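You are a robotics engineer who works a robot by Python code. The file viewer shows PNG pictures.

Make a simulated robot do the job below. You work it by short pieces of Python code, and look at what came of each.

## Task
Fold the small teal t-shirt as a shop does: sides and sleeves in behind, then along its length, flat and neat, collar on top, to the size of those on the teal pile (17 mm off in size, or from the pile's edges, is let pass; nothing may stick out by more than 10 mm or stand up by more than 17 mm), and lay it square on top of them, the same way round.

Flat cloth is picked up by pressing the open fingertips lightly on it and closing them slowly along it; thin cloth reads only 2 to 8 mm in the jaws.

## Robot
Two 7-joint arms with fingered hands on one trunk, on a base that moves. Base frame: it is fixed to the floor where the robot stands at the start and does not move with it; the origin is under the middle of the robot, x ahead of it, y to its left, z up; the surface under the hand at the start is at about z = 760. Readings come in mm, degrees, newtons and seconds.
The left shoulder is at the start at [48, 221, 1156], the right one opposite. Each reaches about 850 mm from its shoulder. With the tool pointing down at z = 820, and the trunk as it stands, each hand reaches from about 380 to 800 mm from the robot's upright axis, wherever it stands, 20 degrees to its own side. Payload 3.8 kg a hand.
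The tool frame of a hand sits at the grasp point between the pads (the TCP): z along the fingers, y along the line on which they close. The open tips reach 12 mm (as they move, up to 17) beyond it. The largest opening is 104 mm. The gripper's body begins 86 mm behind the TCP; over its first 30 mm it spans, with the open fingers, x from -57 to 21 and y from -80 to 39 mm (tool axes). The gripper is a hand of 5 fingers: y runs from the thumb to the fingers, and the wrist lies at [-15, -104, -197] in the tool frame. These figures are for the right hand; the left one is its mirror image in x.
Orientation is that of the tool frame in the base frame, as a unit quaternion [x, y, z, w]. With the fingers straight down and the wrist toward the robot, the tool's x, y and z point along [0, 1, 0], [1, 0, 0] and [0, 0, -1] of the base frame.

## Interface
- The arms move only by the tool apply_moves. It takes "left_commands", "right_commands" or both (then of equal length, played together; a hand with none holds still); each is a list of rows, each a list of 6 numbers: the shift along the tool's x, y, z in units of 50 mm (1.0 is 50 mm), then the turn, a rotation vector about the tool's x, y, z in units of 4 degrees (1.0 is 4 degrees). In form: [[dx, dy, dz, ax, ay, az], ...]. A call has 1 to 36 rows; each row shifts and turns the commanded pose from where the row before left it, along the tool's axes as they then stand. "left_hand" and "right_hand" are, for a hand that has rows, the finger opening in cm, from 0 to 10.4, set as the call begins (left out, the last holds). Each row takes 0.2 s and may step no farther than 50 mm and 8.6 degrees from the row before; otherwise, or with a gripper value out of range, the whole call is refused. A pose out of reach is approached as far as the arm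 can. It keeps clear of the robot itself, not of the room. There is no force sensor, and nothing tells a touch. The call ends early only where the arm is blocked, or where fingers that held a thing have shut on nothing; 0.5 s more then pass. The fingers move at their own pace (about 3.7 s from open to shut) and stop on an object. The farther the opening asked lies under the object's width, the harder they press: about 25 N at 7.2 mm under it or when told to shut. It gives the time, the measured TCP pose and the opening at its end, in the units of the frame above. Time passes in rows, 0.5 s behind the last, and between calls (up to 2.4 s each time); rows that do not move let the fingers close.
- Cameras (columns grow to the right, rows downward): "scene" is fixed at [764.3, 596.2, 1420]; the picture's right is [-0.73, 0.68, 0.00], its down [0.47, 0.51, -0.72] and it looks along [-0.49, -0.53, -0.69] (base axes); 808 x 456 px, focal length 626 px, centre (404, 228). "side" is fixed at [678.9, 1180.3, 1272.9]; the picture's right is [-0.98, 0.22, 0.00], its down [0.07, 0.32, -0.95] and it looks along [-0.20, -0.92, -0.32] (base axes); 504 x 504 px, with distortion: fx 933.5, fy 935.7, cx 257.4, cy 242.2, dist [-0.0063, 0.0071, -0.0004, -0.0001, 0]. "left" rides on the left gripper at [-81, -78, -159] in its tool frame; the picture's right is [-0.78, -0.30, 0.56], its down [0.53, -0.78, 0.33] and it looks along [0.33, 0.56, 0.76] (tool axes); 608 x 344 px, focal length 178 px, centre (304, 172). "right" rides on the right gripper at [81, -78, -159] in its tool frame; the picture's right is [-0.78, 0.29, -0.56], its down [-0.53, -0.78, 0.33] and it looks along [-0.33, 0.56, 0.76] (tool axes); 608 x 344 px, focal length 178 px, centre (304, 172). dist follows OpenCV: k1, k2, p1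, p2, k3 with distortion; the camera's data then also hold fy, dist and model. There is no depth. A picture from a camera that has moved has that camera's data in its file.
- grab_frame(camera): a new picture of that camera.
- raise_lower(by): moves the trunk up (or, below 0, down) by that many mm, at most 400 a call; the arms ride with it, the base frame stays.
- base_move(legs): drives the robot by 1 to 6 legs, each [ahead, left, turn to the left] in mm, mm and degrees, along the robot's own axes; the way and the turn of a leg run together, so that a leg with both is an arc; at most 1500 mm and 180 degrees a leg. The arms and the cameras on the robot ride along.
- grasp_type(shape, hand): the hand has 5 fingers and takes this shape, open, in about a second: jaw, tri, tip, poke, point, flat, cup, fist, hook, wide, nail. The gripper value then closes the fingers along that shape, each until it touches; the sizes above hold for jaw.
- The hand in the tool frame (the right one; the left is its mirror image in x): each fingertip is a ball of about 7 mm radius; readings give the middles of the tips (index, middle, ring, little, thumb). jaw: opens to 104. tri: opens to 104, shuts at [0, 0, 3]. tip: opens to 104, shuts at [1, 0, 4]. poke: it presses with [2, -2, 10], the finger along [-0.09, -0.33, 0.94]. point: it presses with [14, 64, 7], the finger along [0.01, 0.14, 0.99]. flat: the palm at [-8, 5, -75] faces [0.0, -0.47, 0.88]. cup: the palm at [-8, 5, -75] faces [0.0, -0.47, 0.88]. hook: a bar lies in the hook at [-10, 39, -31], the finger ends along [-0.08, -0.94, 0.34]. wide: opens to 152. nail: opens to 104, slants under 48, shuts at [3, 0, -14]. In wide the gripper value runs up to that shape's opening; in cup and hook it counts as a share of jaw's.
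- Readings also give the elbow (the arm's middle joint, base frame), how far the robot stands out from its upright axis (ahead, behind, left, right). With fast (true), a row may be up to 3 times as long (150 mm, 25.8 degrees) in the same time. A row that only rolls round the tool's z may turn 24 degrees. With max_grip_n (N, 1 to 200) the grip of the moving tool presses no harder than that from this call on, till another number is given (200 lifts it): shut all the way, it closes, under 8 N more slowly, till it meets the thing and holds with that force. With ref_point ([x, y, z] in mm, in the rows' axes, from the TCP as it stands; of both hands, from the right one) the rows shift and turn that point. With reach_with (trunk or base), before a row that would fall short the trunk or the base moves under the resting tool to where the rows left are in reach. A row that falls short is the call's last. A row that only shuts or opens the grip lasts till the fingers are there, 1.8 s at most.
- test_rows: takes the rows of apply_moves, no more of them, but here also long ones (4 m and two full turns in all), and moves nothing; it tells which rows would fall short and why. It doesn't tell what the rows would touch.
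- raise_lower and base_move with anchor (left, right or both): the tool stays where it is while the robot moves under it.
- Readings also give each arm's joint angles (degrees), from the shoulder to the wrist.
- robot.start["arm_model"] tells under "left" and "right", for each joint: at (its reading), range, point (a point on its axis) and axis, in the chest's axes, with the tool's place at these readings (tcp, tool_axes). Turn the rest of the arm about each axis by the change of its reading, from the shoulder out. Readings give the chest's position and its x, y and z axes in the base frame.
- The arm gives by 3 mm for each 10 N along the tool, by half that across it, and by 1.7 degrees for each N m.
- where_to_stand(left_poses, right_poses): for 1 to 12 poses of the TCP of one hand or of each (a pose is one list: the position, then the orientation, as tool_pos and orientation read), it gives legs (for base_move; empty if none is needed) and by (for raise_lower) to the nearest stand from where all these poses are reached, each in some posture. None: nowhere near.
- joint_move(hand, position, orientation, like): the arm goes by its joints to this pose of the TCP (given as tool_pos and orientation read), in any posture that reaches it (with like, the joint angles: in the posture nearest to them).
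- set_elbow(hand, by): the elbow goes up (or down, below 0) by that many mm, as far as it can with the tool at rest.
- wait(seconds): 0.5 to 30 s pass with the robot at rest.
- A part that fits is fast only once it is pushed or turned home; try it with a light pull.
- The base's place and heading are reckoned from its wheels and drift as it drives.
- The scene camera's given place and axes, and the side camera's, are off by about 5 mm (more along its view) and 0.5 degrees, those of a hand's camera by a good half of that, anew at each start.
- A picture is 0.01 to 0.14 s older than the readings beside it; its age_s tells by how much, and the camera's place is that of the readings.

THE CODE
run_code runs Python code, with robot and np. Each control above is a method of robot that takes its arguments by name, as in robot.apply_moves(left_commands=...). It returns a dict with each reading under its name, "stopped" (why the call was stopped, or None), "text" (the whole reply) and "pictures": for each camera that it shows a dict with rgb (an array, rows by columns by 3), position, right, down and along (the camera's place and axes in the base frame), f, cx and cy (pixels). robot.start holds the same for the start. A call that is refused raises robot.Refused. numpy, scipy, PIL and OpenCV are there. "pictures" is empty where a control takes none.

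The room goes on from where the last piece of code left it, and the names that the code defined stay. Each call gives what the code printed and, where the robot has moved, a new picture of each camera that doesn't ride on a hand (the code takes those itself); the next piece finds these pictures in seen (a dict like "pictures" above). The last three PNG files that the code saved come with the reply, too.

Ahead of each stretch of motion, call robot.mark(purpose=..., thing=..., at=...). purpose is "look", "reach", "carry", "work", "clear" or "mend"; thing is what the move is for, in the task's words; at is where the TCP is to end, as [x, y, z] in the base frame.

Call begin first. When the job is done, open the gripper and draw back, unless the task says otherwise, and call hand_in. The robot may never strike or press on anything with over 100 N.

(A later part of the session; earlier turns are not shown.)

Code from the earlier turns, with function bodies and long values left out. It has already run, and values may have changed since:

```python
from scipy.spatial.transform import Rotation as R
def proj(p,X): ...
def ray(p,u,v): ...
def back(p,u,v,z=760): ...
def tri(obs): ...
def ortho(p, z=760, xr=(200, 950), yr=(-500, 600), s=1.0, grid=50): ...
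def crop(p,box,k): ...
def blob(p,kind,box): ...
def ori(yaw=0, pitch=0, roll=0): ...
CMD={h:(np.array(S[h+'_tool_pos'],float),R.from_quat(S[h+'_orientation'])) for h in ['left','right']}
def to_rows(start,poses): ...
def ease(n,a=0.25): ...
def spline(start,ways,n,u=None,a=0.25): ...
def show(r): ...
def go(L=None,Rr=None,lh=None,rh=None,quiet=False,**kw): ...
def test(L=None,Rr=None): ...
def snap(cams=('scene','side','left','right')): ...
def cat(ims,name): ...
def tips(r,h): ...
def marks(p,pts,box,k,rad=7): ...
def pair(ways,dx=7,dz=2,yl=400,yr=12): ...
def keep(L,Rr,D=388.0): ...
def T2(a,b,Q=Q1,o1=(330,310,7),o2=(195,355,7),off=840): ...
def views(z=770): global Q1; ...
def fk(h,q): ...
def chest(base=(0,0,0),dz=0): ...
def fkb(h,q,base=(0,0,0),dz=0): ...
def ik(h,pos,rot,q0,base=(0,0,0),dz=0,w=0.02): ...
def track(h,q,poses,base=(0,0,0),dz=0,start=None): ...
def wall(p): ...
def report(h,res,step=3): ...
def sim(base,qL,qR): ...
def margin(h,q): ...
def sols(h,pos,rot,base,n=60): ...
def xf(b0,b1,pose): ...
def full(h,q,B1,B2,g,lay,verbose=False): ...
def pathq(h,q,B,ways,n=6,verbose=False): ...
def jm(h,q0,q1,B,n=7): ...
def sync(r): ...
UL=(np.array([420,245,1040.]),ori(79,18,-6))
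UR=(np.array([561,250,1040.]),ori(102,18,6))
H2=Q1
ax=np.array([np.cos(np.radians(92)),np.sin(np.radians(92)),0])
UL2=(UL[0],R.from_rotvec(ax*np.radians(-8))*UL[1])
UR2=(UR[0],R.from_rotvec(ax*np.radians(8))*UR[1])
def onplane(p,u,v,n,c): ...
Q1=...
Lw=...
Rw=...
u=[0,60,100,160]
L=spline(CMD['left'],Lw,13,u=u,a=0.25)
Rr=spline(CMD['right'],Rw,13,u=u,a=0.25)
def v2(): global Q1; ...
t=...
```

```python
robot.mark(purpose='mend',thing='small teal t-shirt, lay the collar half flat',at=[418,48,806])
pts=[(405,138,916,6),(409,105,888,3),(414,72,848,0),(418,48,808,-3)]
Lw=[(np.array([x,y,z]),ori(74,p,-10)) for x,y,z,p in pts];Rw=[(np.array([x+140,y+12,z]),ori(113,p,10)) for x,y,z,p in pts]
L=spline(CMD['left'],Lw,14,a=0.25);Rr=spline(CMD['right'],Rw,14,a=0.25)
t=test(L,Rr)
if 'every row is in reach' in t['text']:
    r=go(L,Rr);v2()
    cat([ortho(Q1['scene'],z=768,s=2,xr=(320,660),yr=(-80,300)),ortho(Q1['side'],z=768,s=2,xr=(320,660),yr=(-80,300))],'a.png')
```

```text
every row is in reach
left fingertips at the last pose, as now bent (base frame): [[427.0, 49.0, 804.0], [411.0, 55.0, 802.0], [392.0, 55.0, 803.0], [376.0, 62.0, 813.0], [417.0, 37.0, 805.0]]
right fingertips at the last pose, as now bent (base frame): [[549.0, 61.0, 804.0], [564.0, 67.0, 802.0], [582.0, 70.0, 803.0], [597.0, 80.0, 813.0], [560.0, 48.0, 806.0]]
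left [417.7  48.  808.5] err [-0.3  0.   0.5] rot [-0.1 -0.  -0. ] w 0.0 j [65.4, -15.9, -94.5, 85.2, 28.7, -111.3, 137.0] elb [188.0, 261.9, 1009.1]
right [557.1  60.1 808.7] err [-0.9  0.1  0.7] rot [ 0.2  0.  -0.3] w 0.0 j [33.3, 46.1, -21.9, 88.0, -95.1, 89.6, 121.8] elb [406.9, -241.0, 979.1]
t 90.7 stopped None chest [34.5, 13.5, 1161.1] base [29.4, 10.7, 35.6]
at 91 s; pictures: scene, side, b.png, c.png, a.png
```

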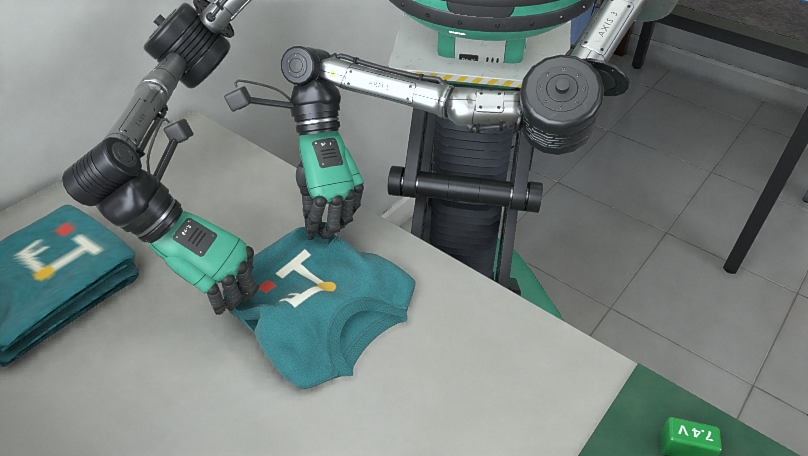

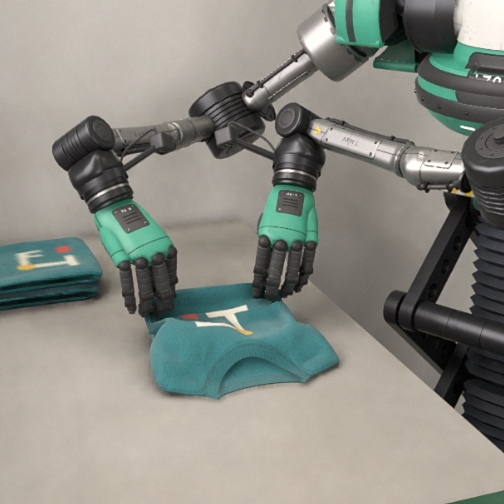

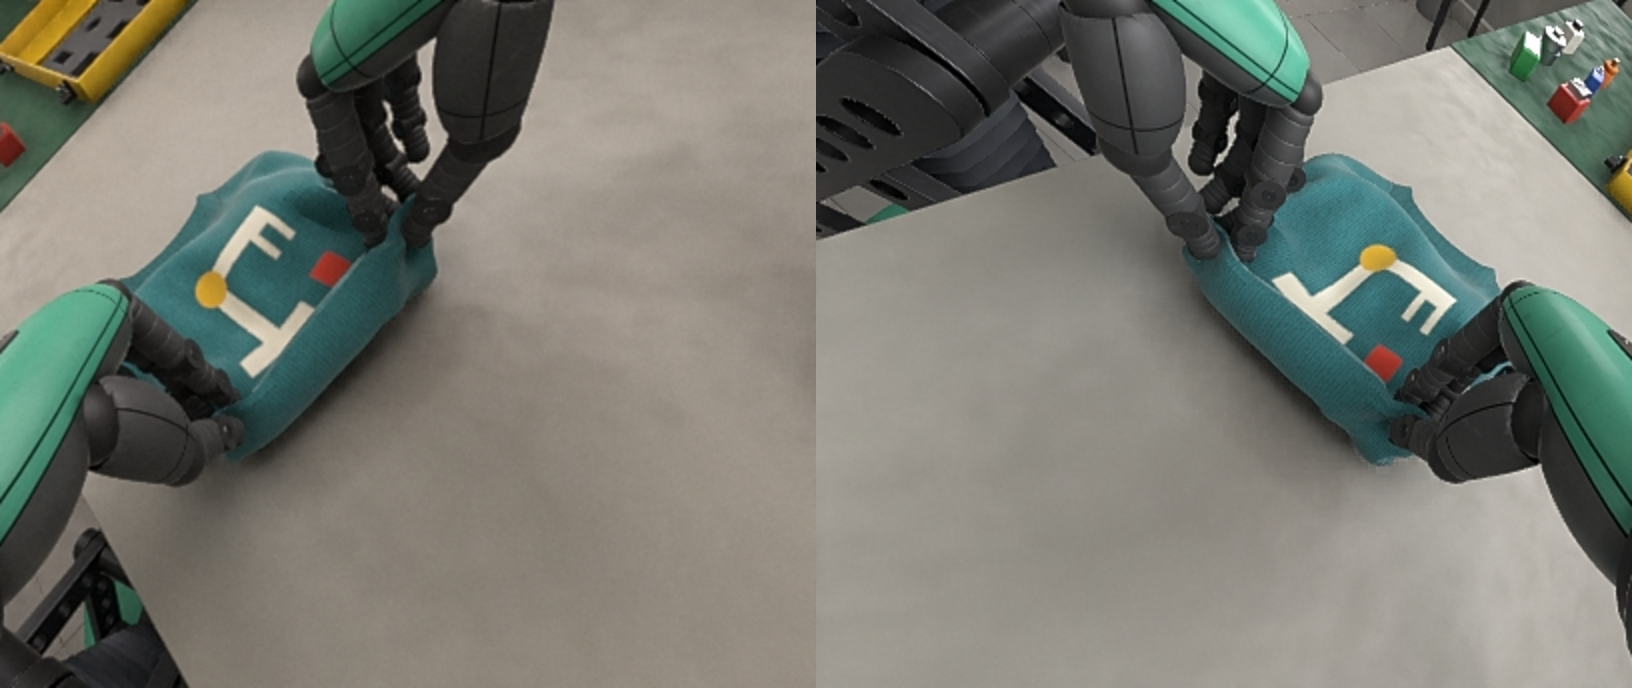

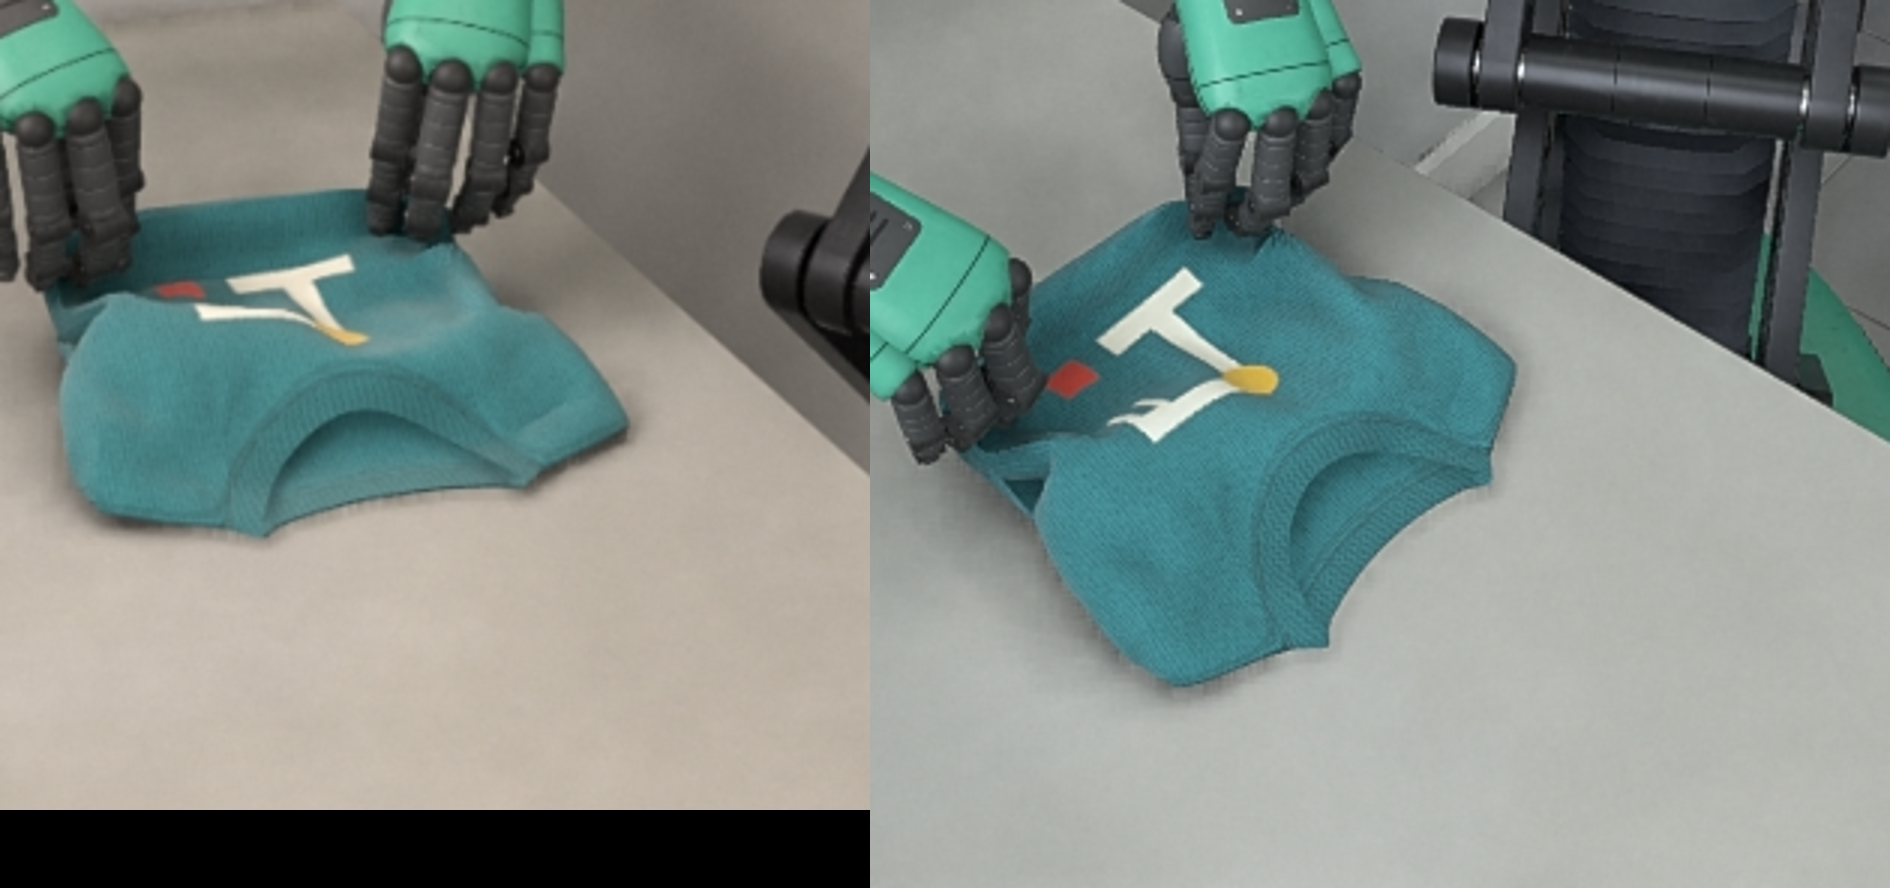

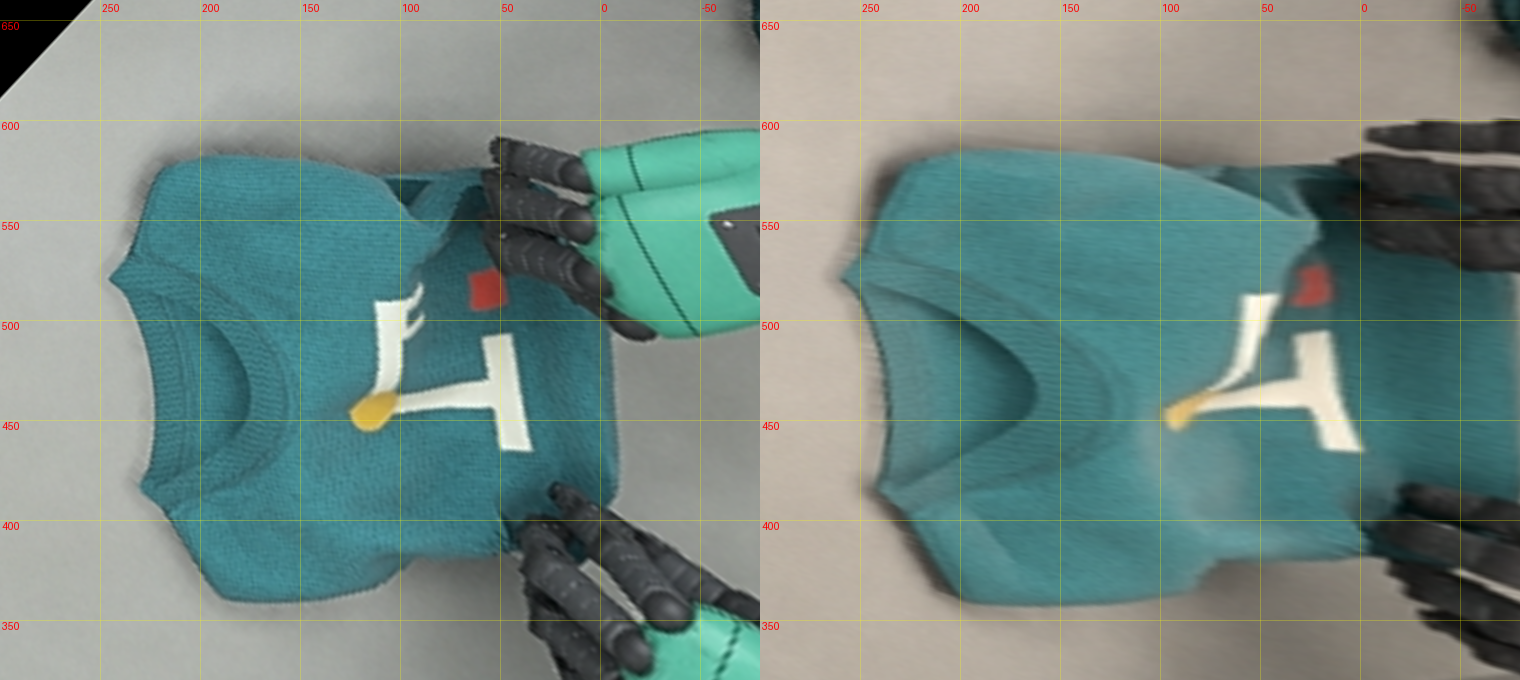

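```python
robot.mark(purpose='mend',thing='small teal t-shirt, take it by the shoulders',at=[392,197,815])
oL=ori(87,3,-9);oR=ori(100,3,9)
a0=(CMD['left'][0]+[0,0,2],CMD['left'][1]);b0=(CMD['right'][0]+[0,0,2],CMD['right'][1])
Lw=[(np.array([414,56,848.]),ori(75,-1,-10)),(np.array([400,140,858.]),ori(82,2,-9)),(np.array([392,195,818.]),oL)]
Rw=[(np.array([557,69,848.]),ori(112,-1,10)),(np.array([552,158,858.]),ori(105,2,9)),(np.array([547,217,818.]),oR)]
L=spline(CMD['left'],[a0],4)+spline(a0,Lw,13,a=0.25);Rr=spline(CMD['right'],[b0],4)+spline(b0,Rw,13,a=0.25)
t=test(L,Rr)
if 'every row is in reach' in t['text']:
    r=go(L,Rr,2.6,2.6);v2()
    cat([ortho(Q1['left'],z=763,s=2.5,xr=(330,620),yr=(80,300),grid=20),ortho(Q1['right'],z=763,s=2.5,xr=(330,620),yr=(80,300),grid=20)],'a.png')
```

```text
every row is in reach
left fingertips at the last pose, as now bent (base frame): [[400.0, 199.0, 815.0], [383.0, 199.0, 813.0], [364.0, 196.0, 814.0], [348.0, 197.0, 824.0], [393.0, 184.0, 814.0]]
right fingertips at the last pose, as now bent (base frame): [[538.0, 220.0, 815.0], [555.0, 223.0, 813.0], [572.0, 222.0, 813.0], [590.0, 226.0, 823.0], [546.0, 205.0, 814.0]]
left [391.5 195.3 818.2] err [-0.5  0.3  0.2] rot [-0.2  0.1 -0.1] w 27.4 j [81.0, 1.8, -101.7, 98.6, 45.3, -112.2, 151.5] elb [177.0, 362.8, 1066.8]
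right [545.8 217.  818.2] err [-1.2  0.   0.2] rot [-0.2  0.2 -0.1] w 25.2 j [43.9, 29.6, -29.9, 81.0, -106.3, 77.3, 139.6] elb [414.0, -148.1, 961.1]
t 95.1 stopped None chest [34.6, 13.5, 1161.0] base [29.4, 10.7, 35.6]
at 95 s; pictures: scene, side, b.png, c.png, a.png
```

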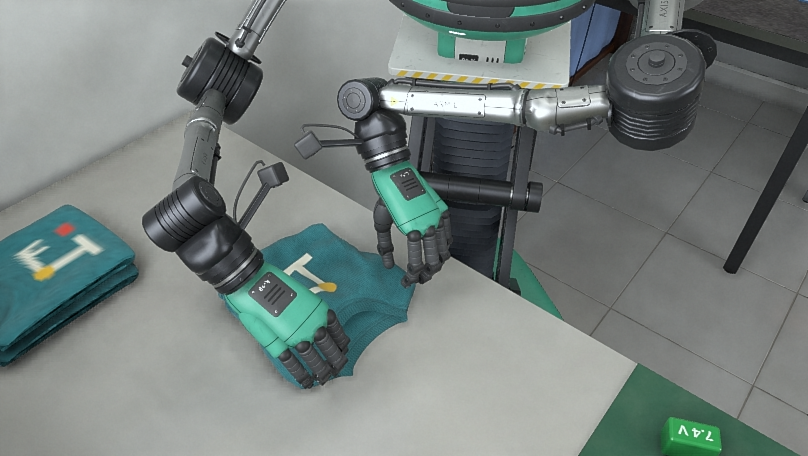

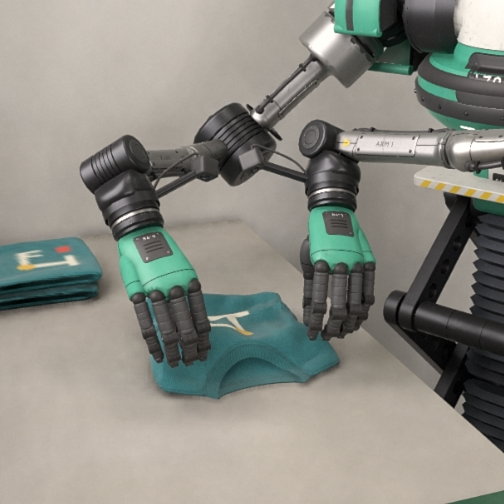

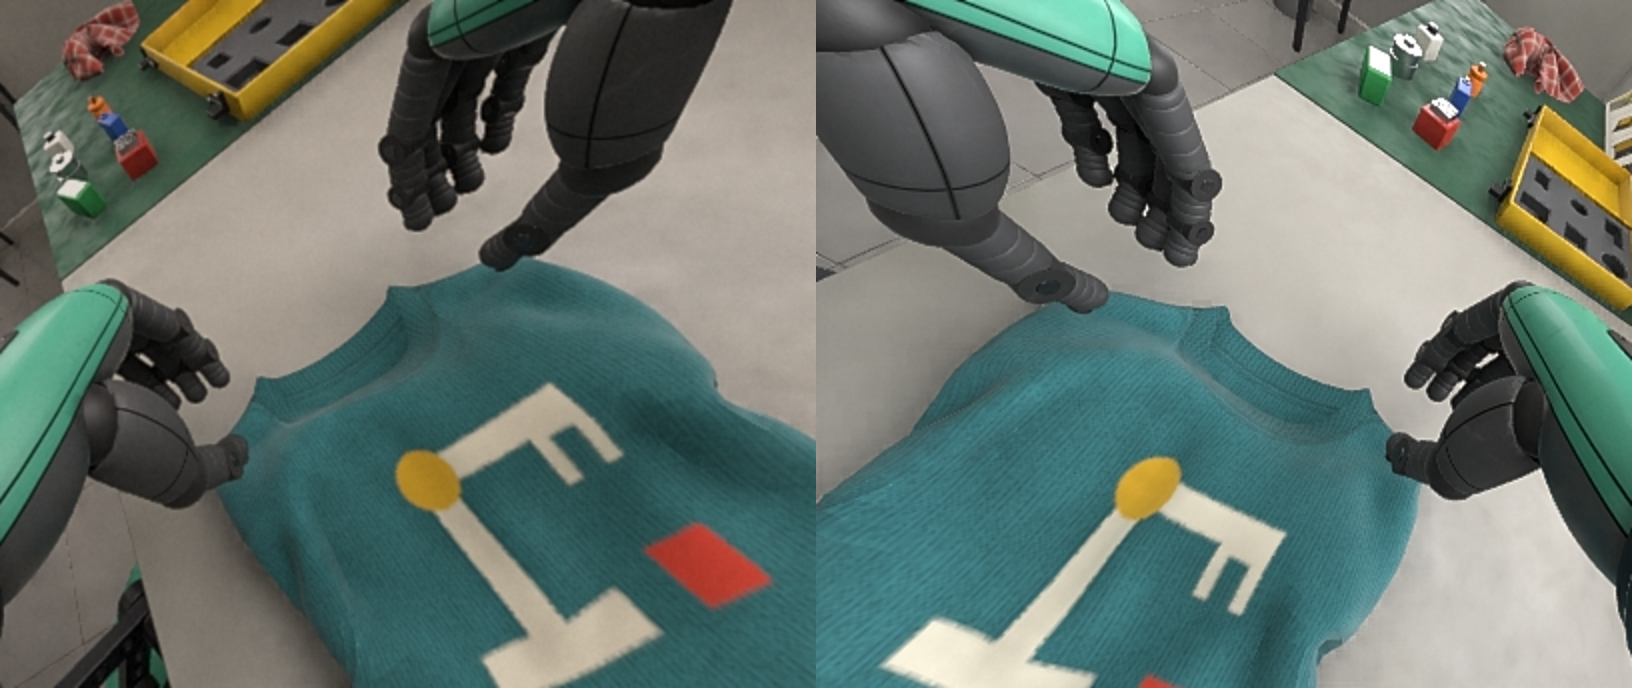

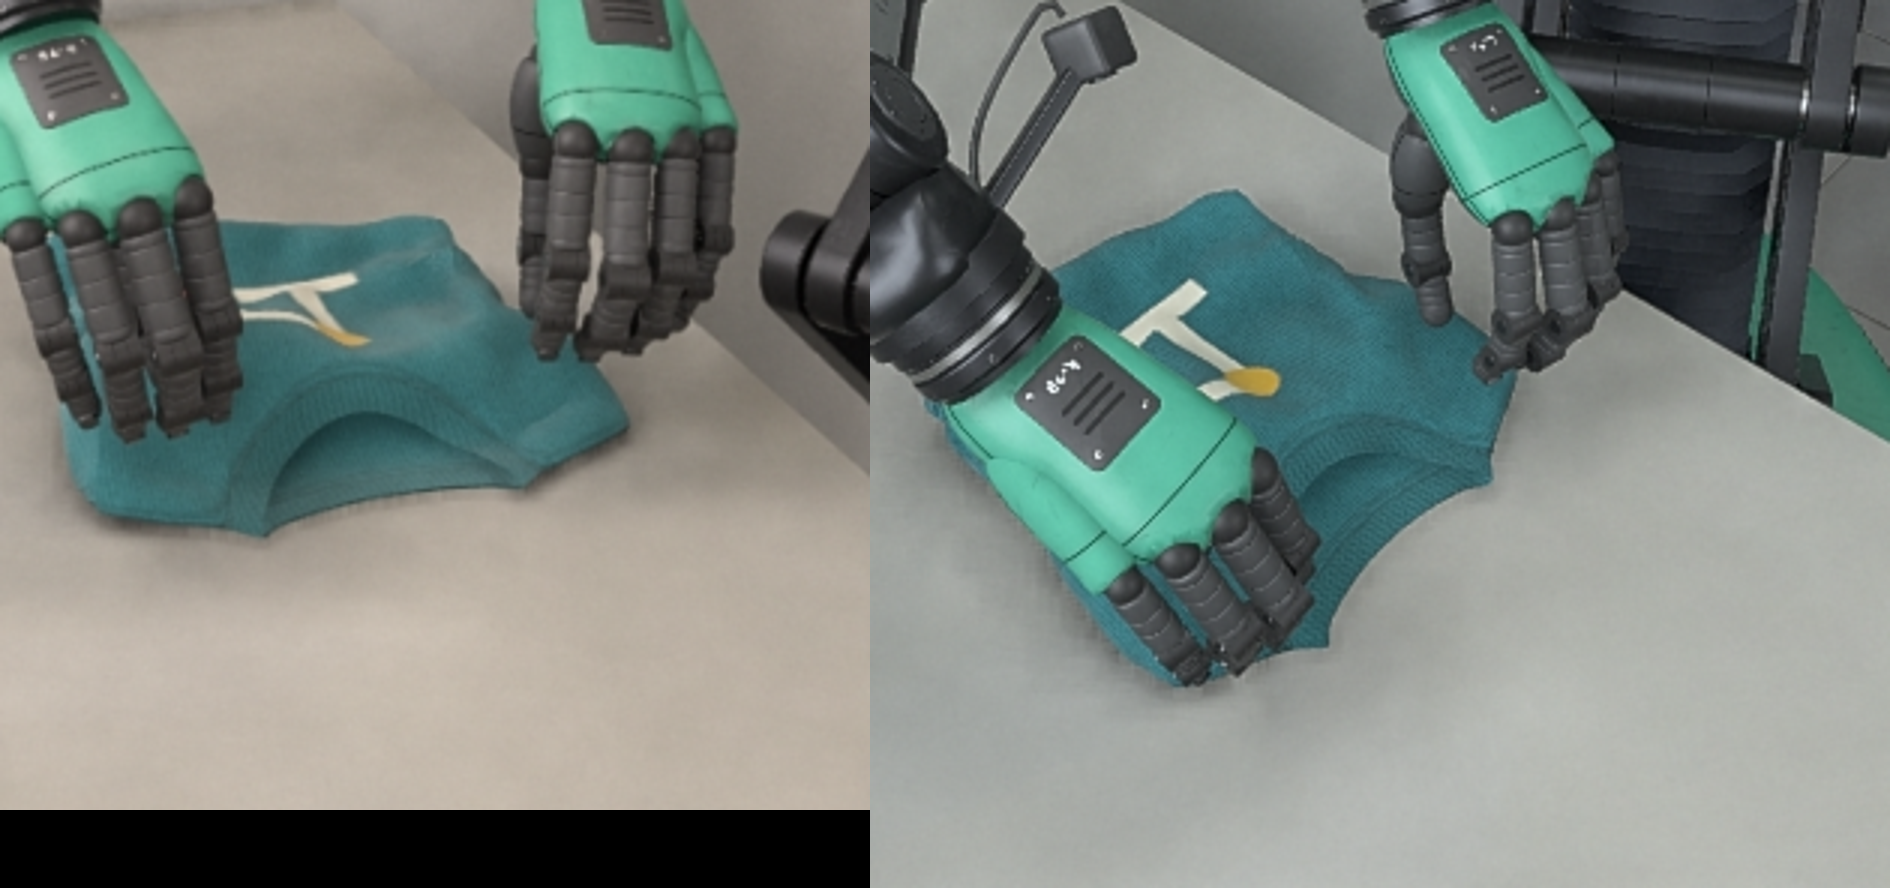

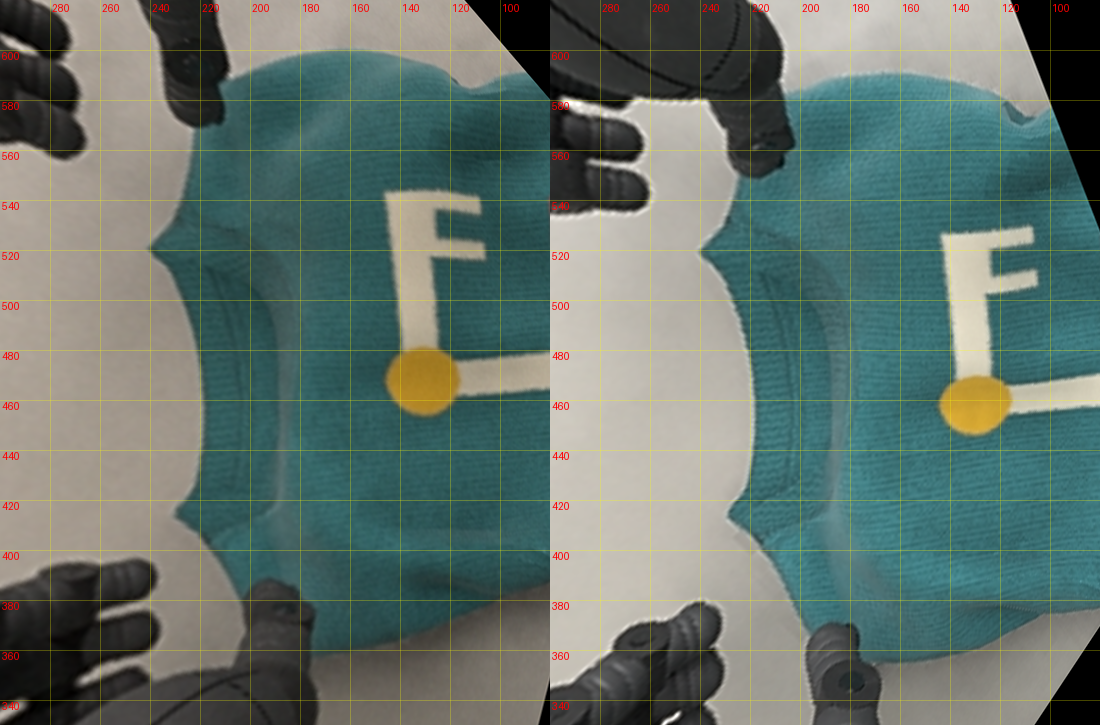

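```python
import inspect
Q1=snap()
from PIL import Image
for k in Q1: Image.fromarray(Q1[k]['rgb']).save(f'/tmp/{k}.png')
print(CMD)
im=Image.fromarray(Q1['scene']['rgb']).resize((1616,912),Image.LANCZOS); im.save('/tmp/scene2.png')
im=Image.fromarray(np.vstack([Q1['left']['rgb'],Q1['right']['rgb']])).resize((1216,1376),Image.LANCZOS); im.save('/tmp/hands2.png')
im=Image.fromarray(Q1['side']['rgb']).resize((1008,1008),Image.LANCZOS); im.save('/tmp/side2.png')
```

```text
{'left': (array([392., 195., 818.]), Rotation.from_matrix(array([[-0.98633475,  0.0440883 ,  0.15874504],
                            [ 0.05169161,  0.99768943,  0.0440883 ],
                            [-0.15643447,  0.05169161, -0.98633475]]))), 'right': (array([547., 217., 818.]), Rotation.from_matrix(array([[-0.97268314, -0.16534743, -0.16293479],
                            [-0.17151028,  0.98487979,  0.02441352],
                            [ 0.15643447,  0.05169161, -0.98633475]])))}
at 95 s; pictures: scene2.png, hands2.png, side2.png
```

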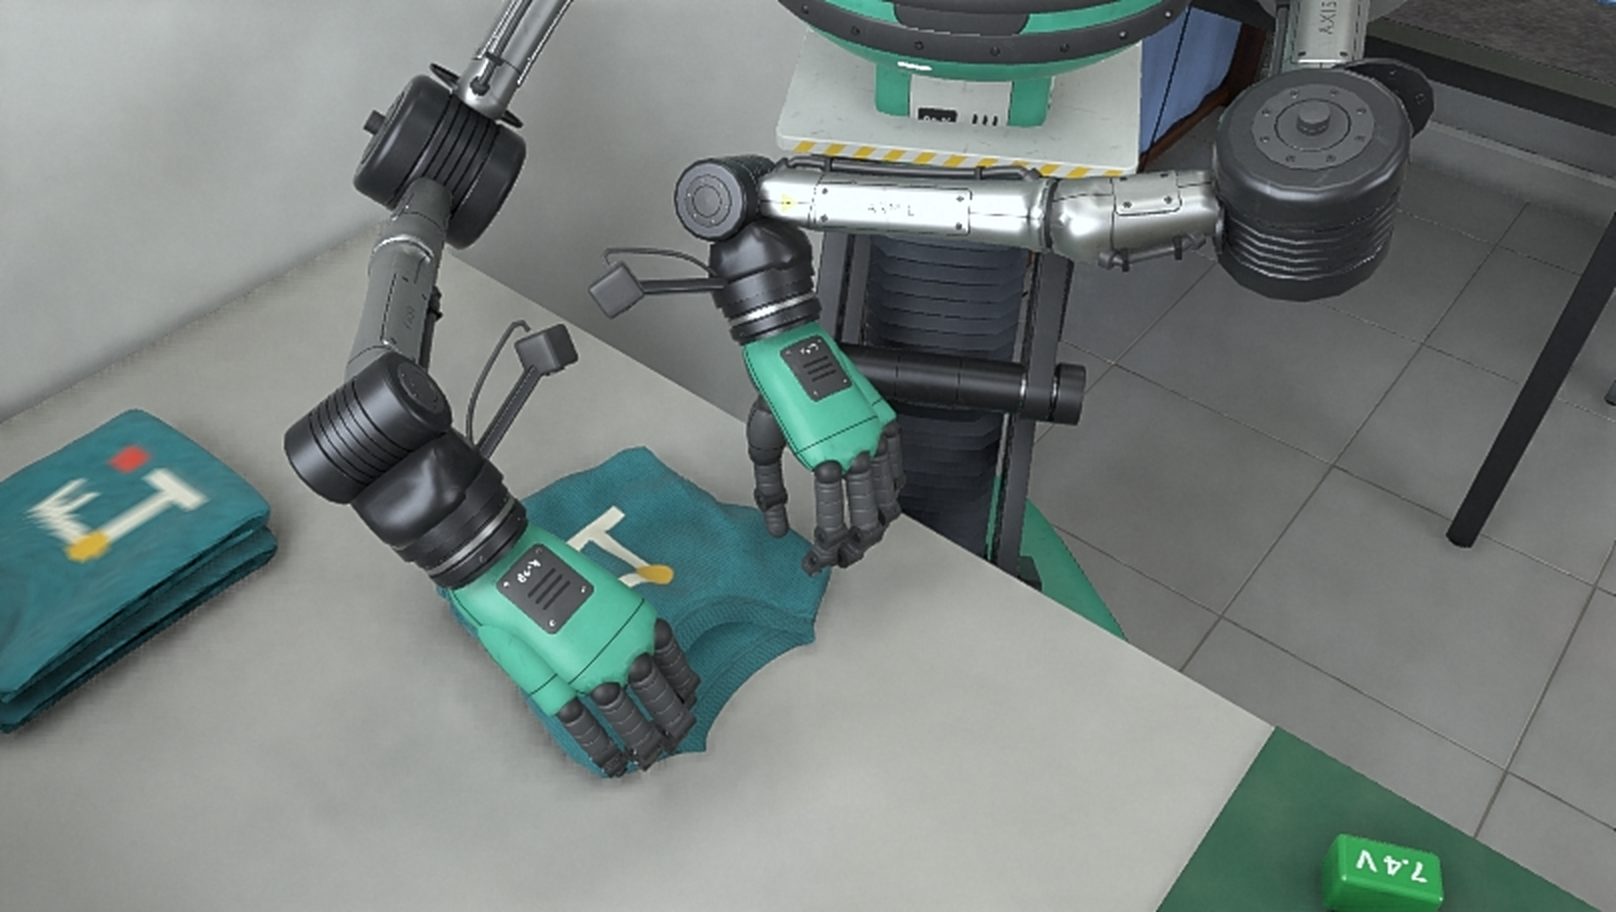

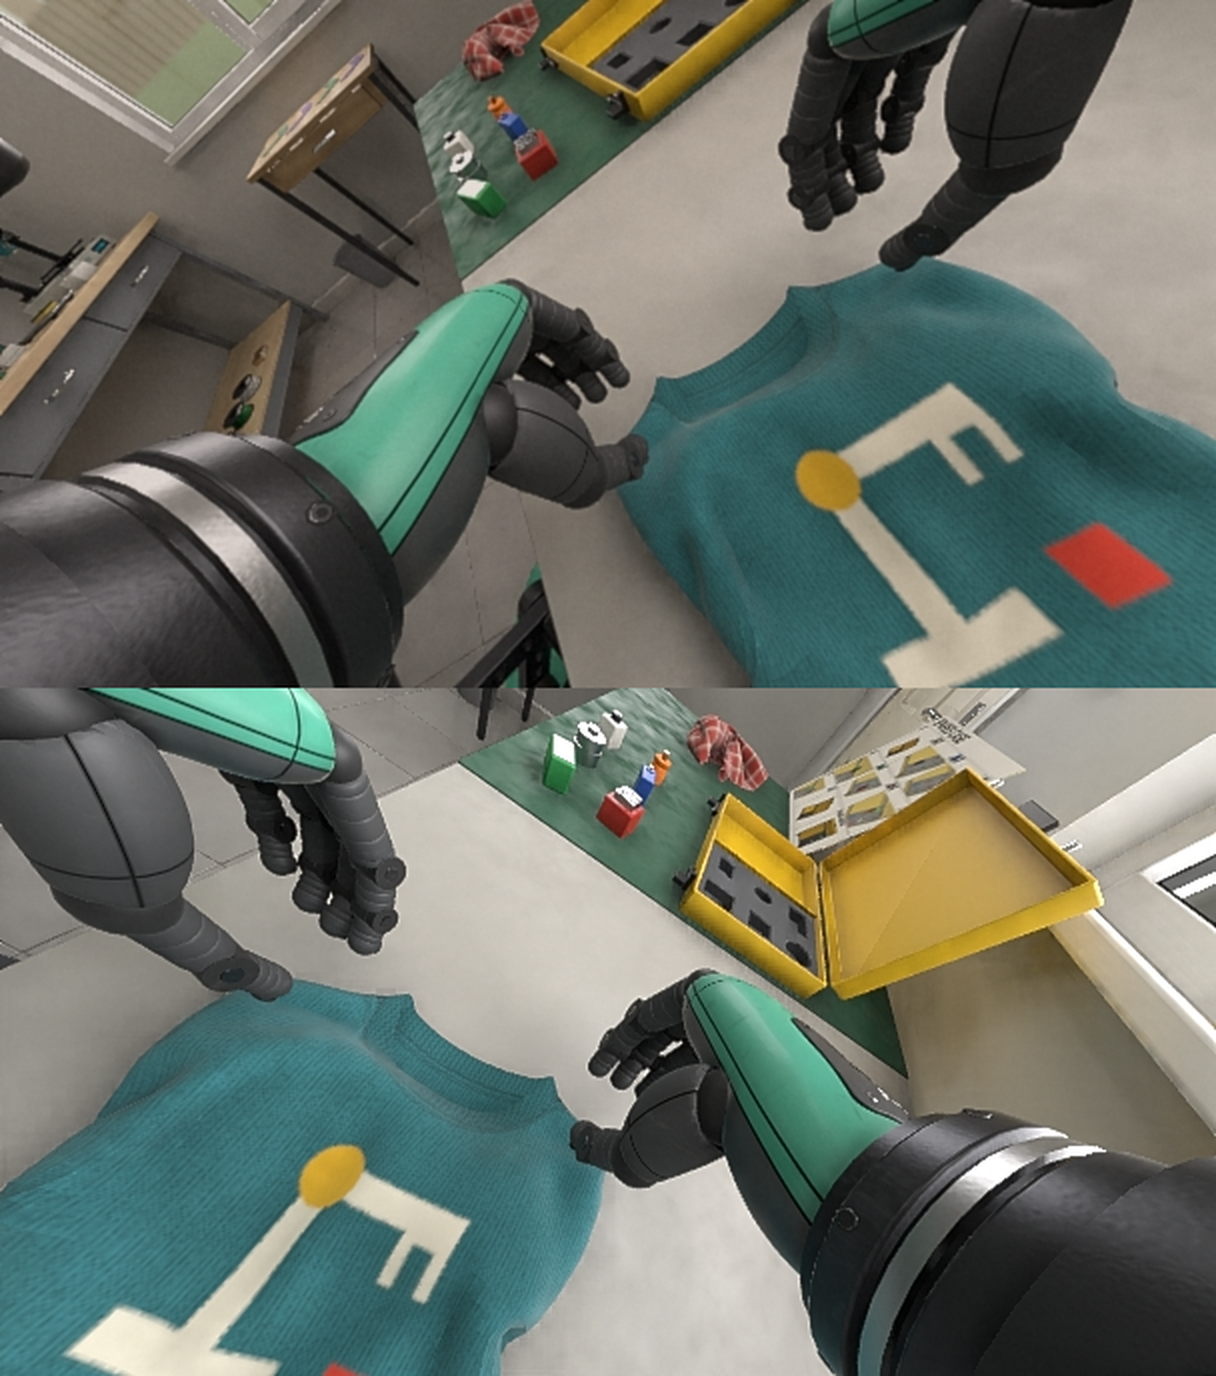

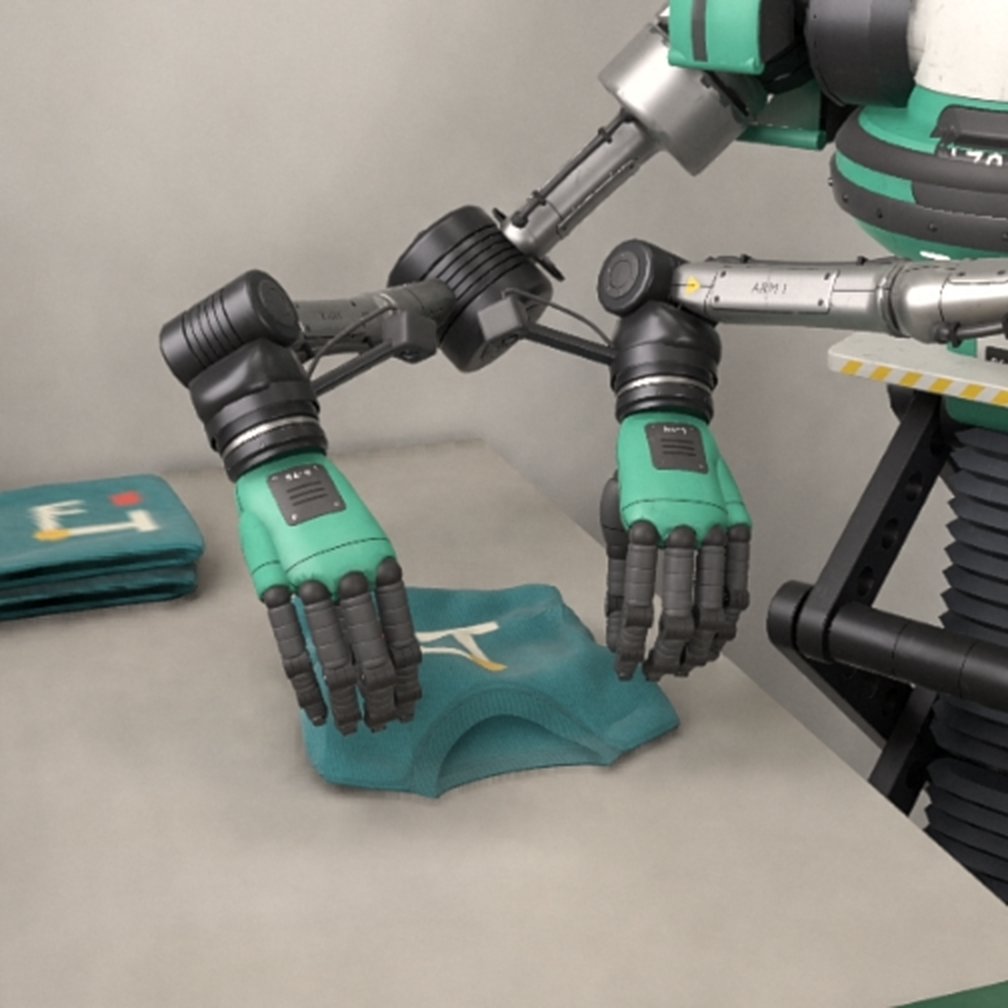

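```python
oL=ori(87,3,-9); oR=ori(100,3,9)
A=np.array
L=spline(CMD['left'],[(A([392,197,772.]),oL)],6); Rr=spline(CMD['right'],[(A([547,215,772.]),oR)],6)
t=test(L,Rr); print(t['text'][:300])
print([np.round(p[0],1) for p in L])
if 'every row is in reach' in t['text']:
    robot.mark(purpose='mend',thing='small teal t-shirt: take it by the shoulder seams',at=[547,215,772])
    r=go(L,Rr)
    S=snap()
    Image.fromarray(np.vstack([S['left']['rgb'],S['right']['rgb']])).resize((1216,1376),Image.LANCZOS).save('/tmp/hands2.png')
    Image.fromarray(S['side']['rgb'][250:450,100:400]).resize((1200,800),Image.LANCZOS).save('/tmp/side2.png')
```

```text
every row is in reach
left fingertips at the last pose, as now bent (base frame): [[399.0, 217.0, 770.0], [383.0, 217.0, 768.0], [366.0, 219.0, 769.0], [350.0, 220.0, 779.0], [392.0, 176.0, 768.0]]
right fingertips at the last pose, as now bent (base frame): [[537.0, 234.0, 770.0], [553.0, 238.0, 768.0], [569.0, 240.0, 768.0], [586.0, 244.0, 779.0], [550.0, 195.0, 768.0]]
every row is in reach
left fingertips at the last pose, as now bent (base frame): [[399.0, 217.0, 770.0], [383.0, 217.0, 768.0], [366.0, 219.0, 769.0], [350.0, 220.0, 779.0], [392.0, 176.0, 768.0]]
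right fingertips at the last pose, as now bent (base frame): [[537.0, 234.0, 770.0], [553.0, 238.0, 76
[array([392. , 195.2, 813.5]), array([392. , 195.6, 804.4]), array([392., 196., 795.]), array([392. , 196.4, 785.6]), array([392. , 196.8, 776.5]), array([392., 197., 772.])]
left [391.2 196.2 774.6] err [-0.8 -0.8  2.6] rot [-0.3 -0.1 -0.1] w 27.7 j [77.8, 0.9, -105.9, 94.2, 42.2, -107.4, 152.5] elb [174.1, 355.2, 1050.1]
right [545.9 215.3 773.8] err [-1.1  0.3  1.8] rot [-0.2  0.2 -0.1] w 25.5 j [41.6, 28.3, -31.0, 76.1, -106.7, 73.2, 134.5] elb [405.1, -147.1, 952.0]
t 96.8 stopped None chest [33.6, 13.1, 1161.6] base [29.4, 10.7, 35.6]
at 97 s; pictures: scene, side, hands2.png, side2.png
```

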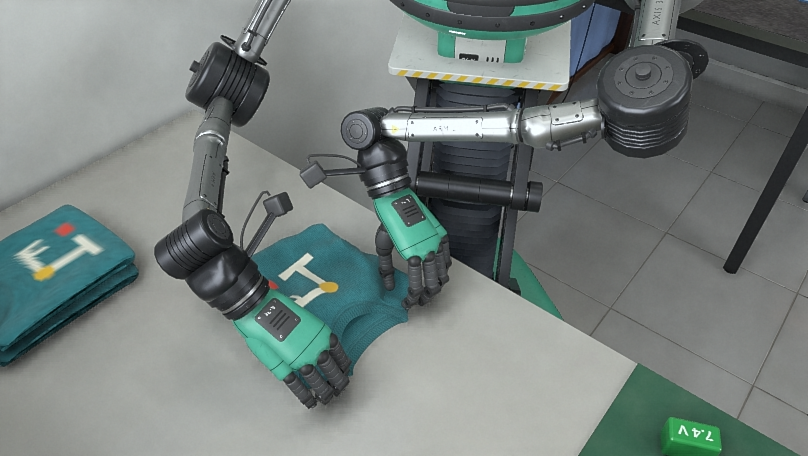

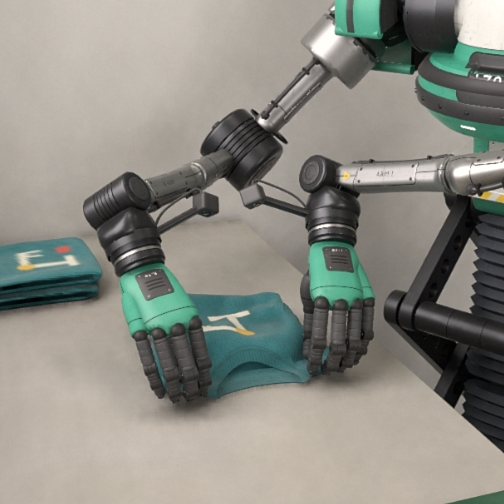

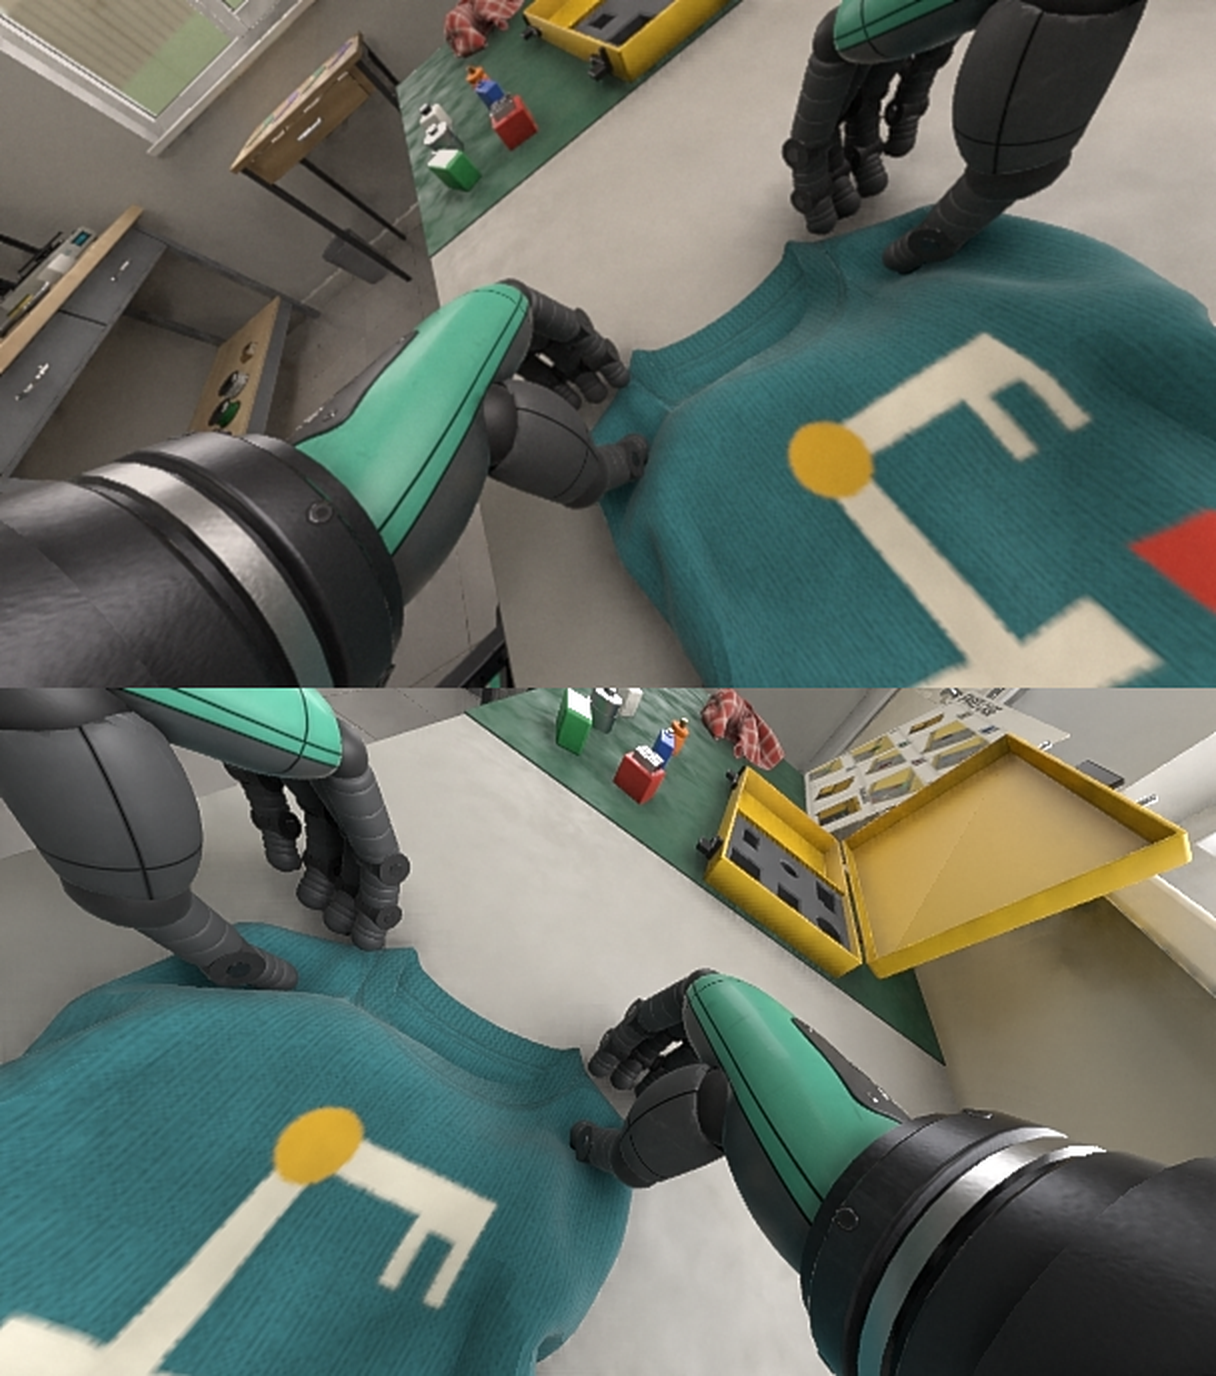

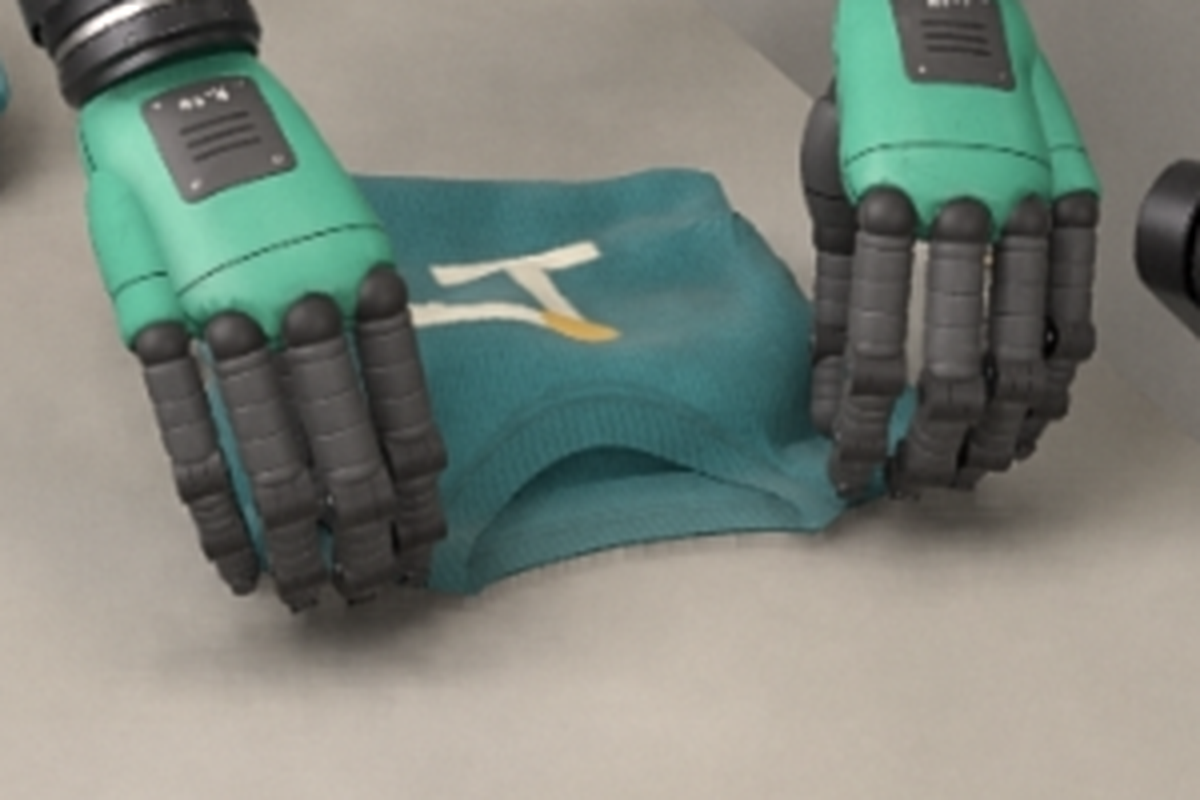

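```python
L=[CMD['left']]*7; Rr=[CMD['right']]*7
L+=spline(CMD['left'],[(A([394,202,850.]),oL)],6); Rr+=spline(CMD['right'],[(A([548,220,850.]),oR)],6)
robot.mark(purpose='mend',thing='small teal t-shirt: pinch the shoulder seams and lift',at=[548,220,850])
r=go(L,Rr,lh=0,rh=0)
def hv(S=None,box=(100,150,400,450),k=4):
    global Q1
    S=snap(); Q1=S
    Image.fromarray(np.vstack([S['left']['rgb'],S['right']['rgb']])).resize((1216,1376),Image.LANCZOS).save('/tmp/hands2.png')
    Image.fromarray(S['side']['rgb'][box[1]:box[3],box[0]:box[2]]).resize(((box[2]-box[0])*k,(box[3]-box[1])*k),Image.LANCZOS).save('/tmp/side2.png')
    return S
S=hv()
```

```text
left [393.5 201.4 850.1] err [-0.5 -0.6  0.1] rot [-0.2  0.1 -0.1] w 0.0 j [84.1, 3.1, -98.9, 101.2, 48.1, -114.4, 150.2] elb [177.0, 371.0, 1083.1]
right [547.6 220.2 850.1] err [-0.4  0.2  0.1] rot [-0.   0.1 -0.1] w 0.0 j [46.6, 30.3, -29.9, 83.1, -105.4, 79.7, 142.8] elb [422.9, -146.1, 970.9]
t 101.8 stopped None chest [34.7, 13.7, 1160.9] base [29.4, 10.7, 35.6]
at 102 s; pictures: scene, side, hands2.png, side2.png
```

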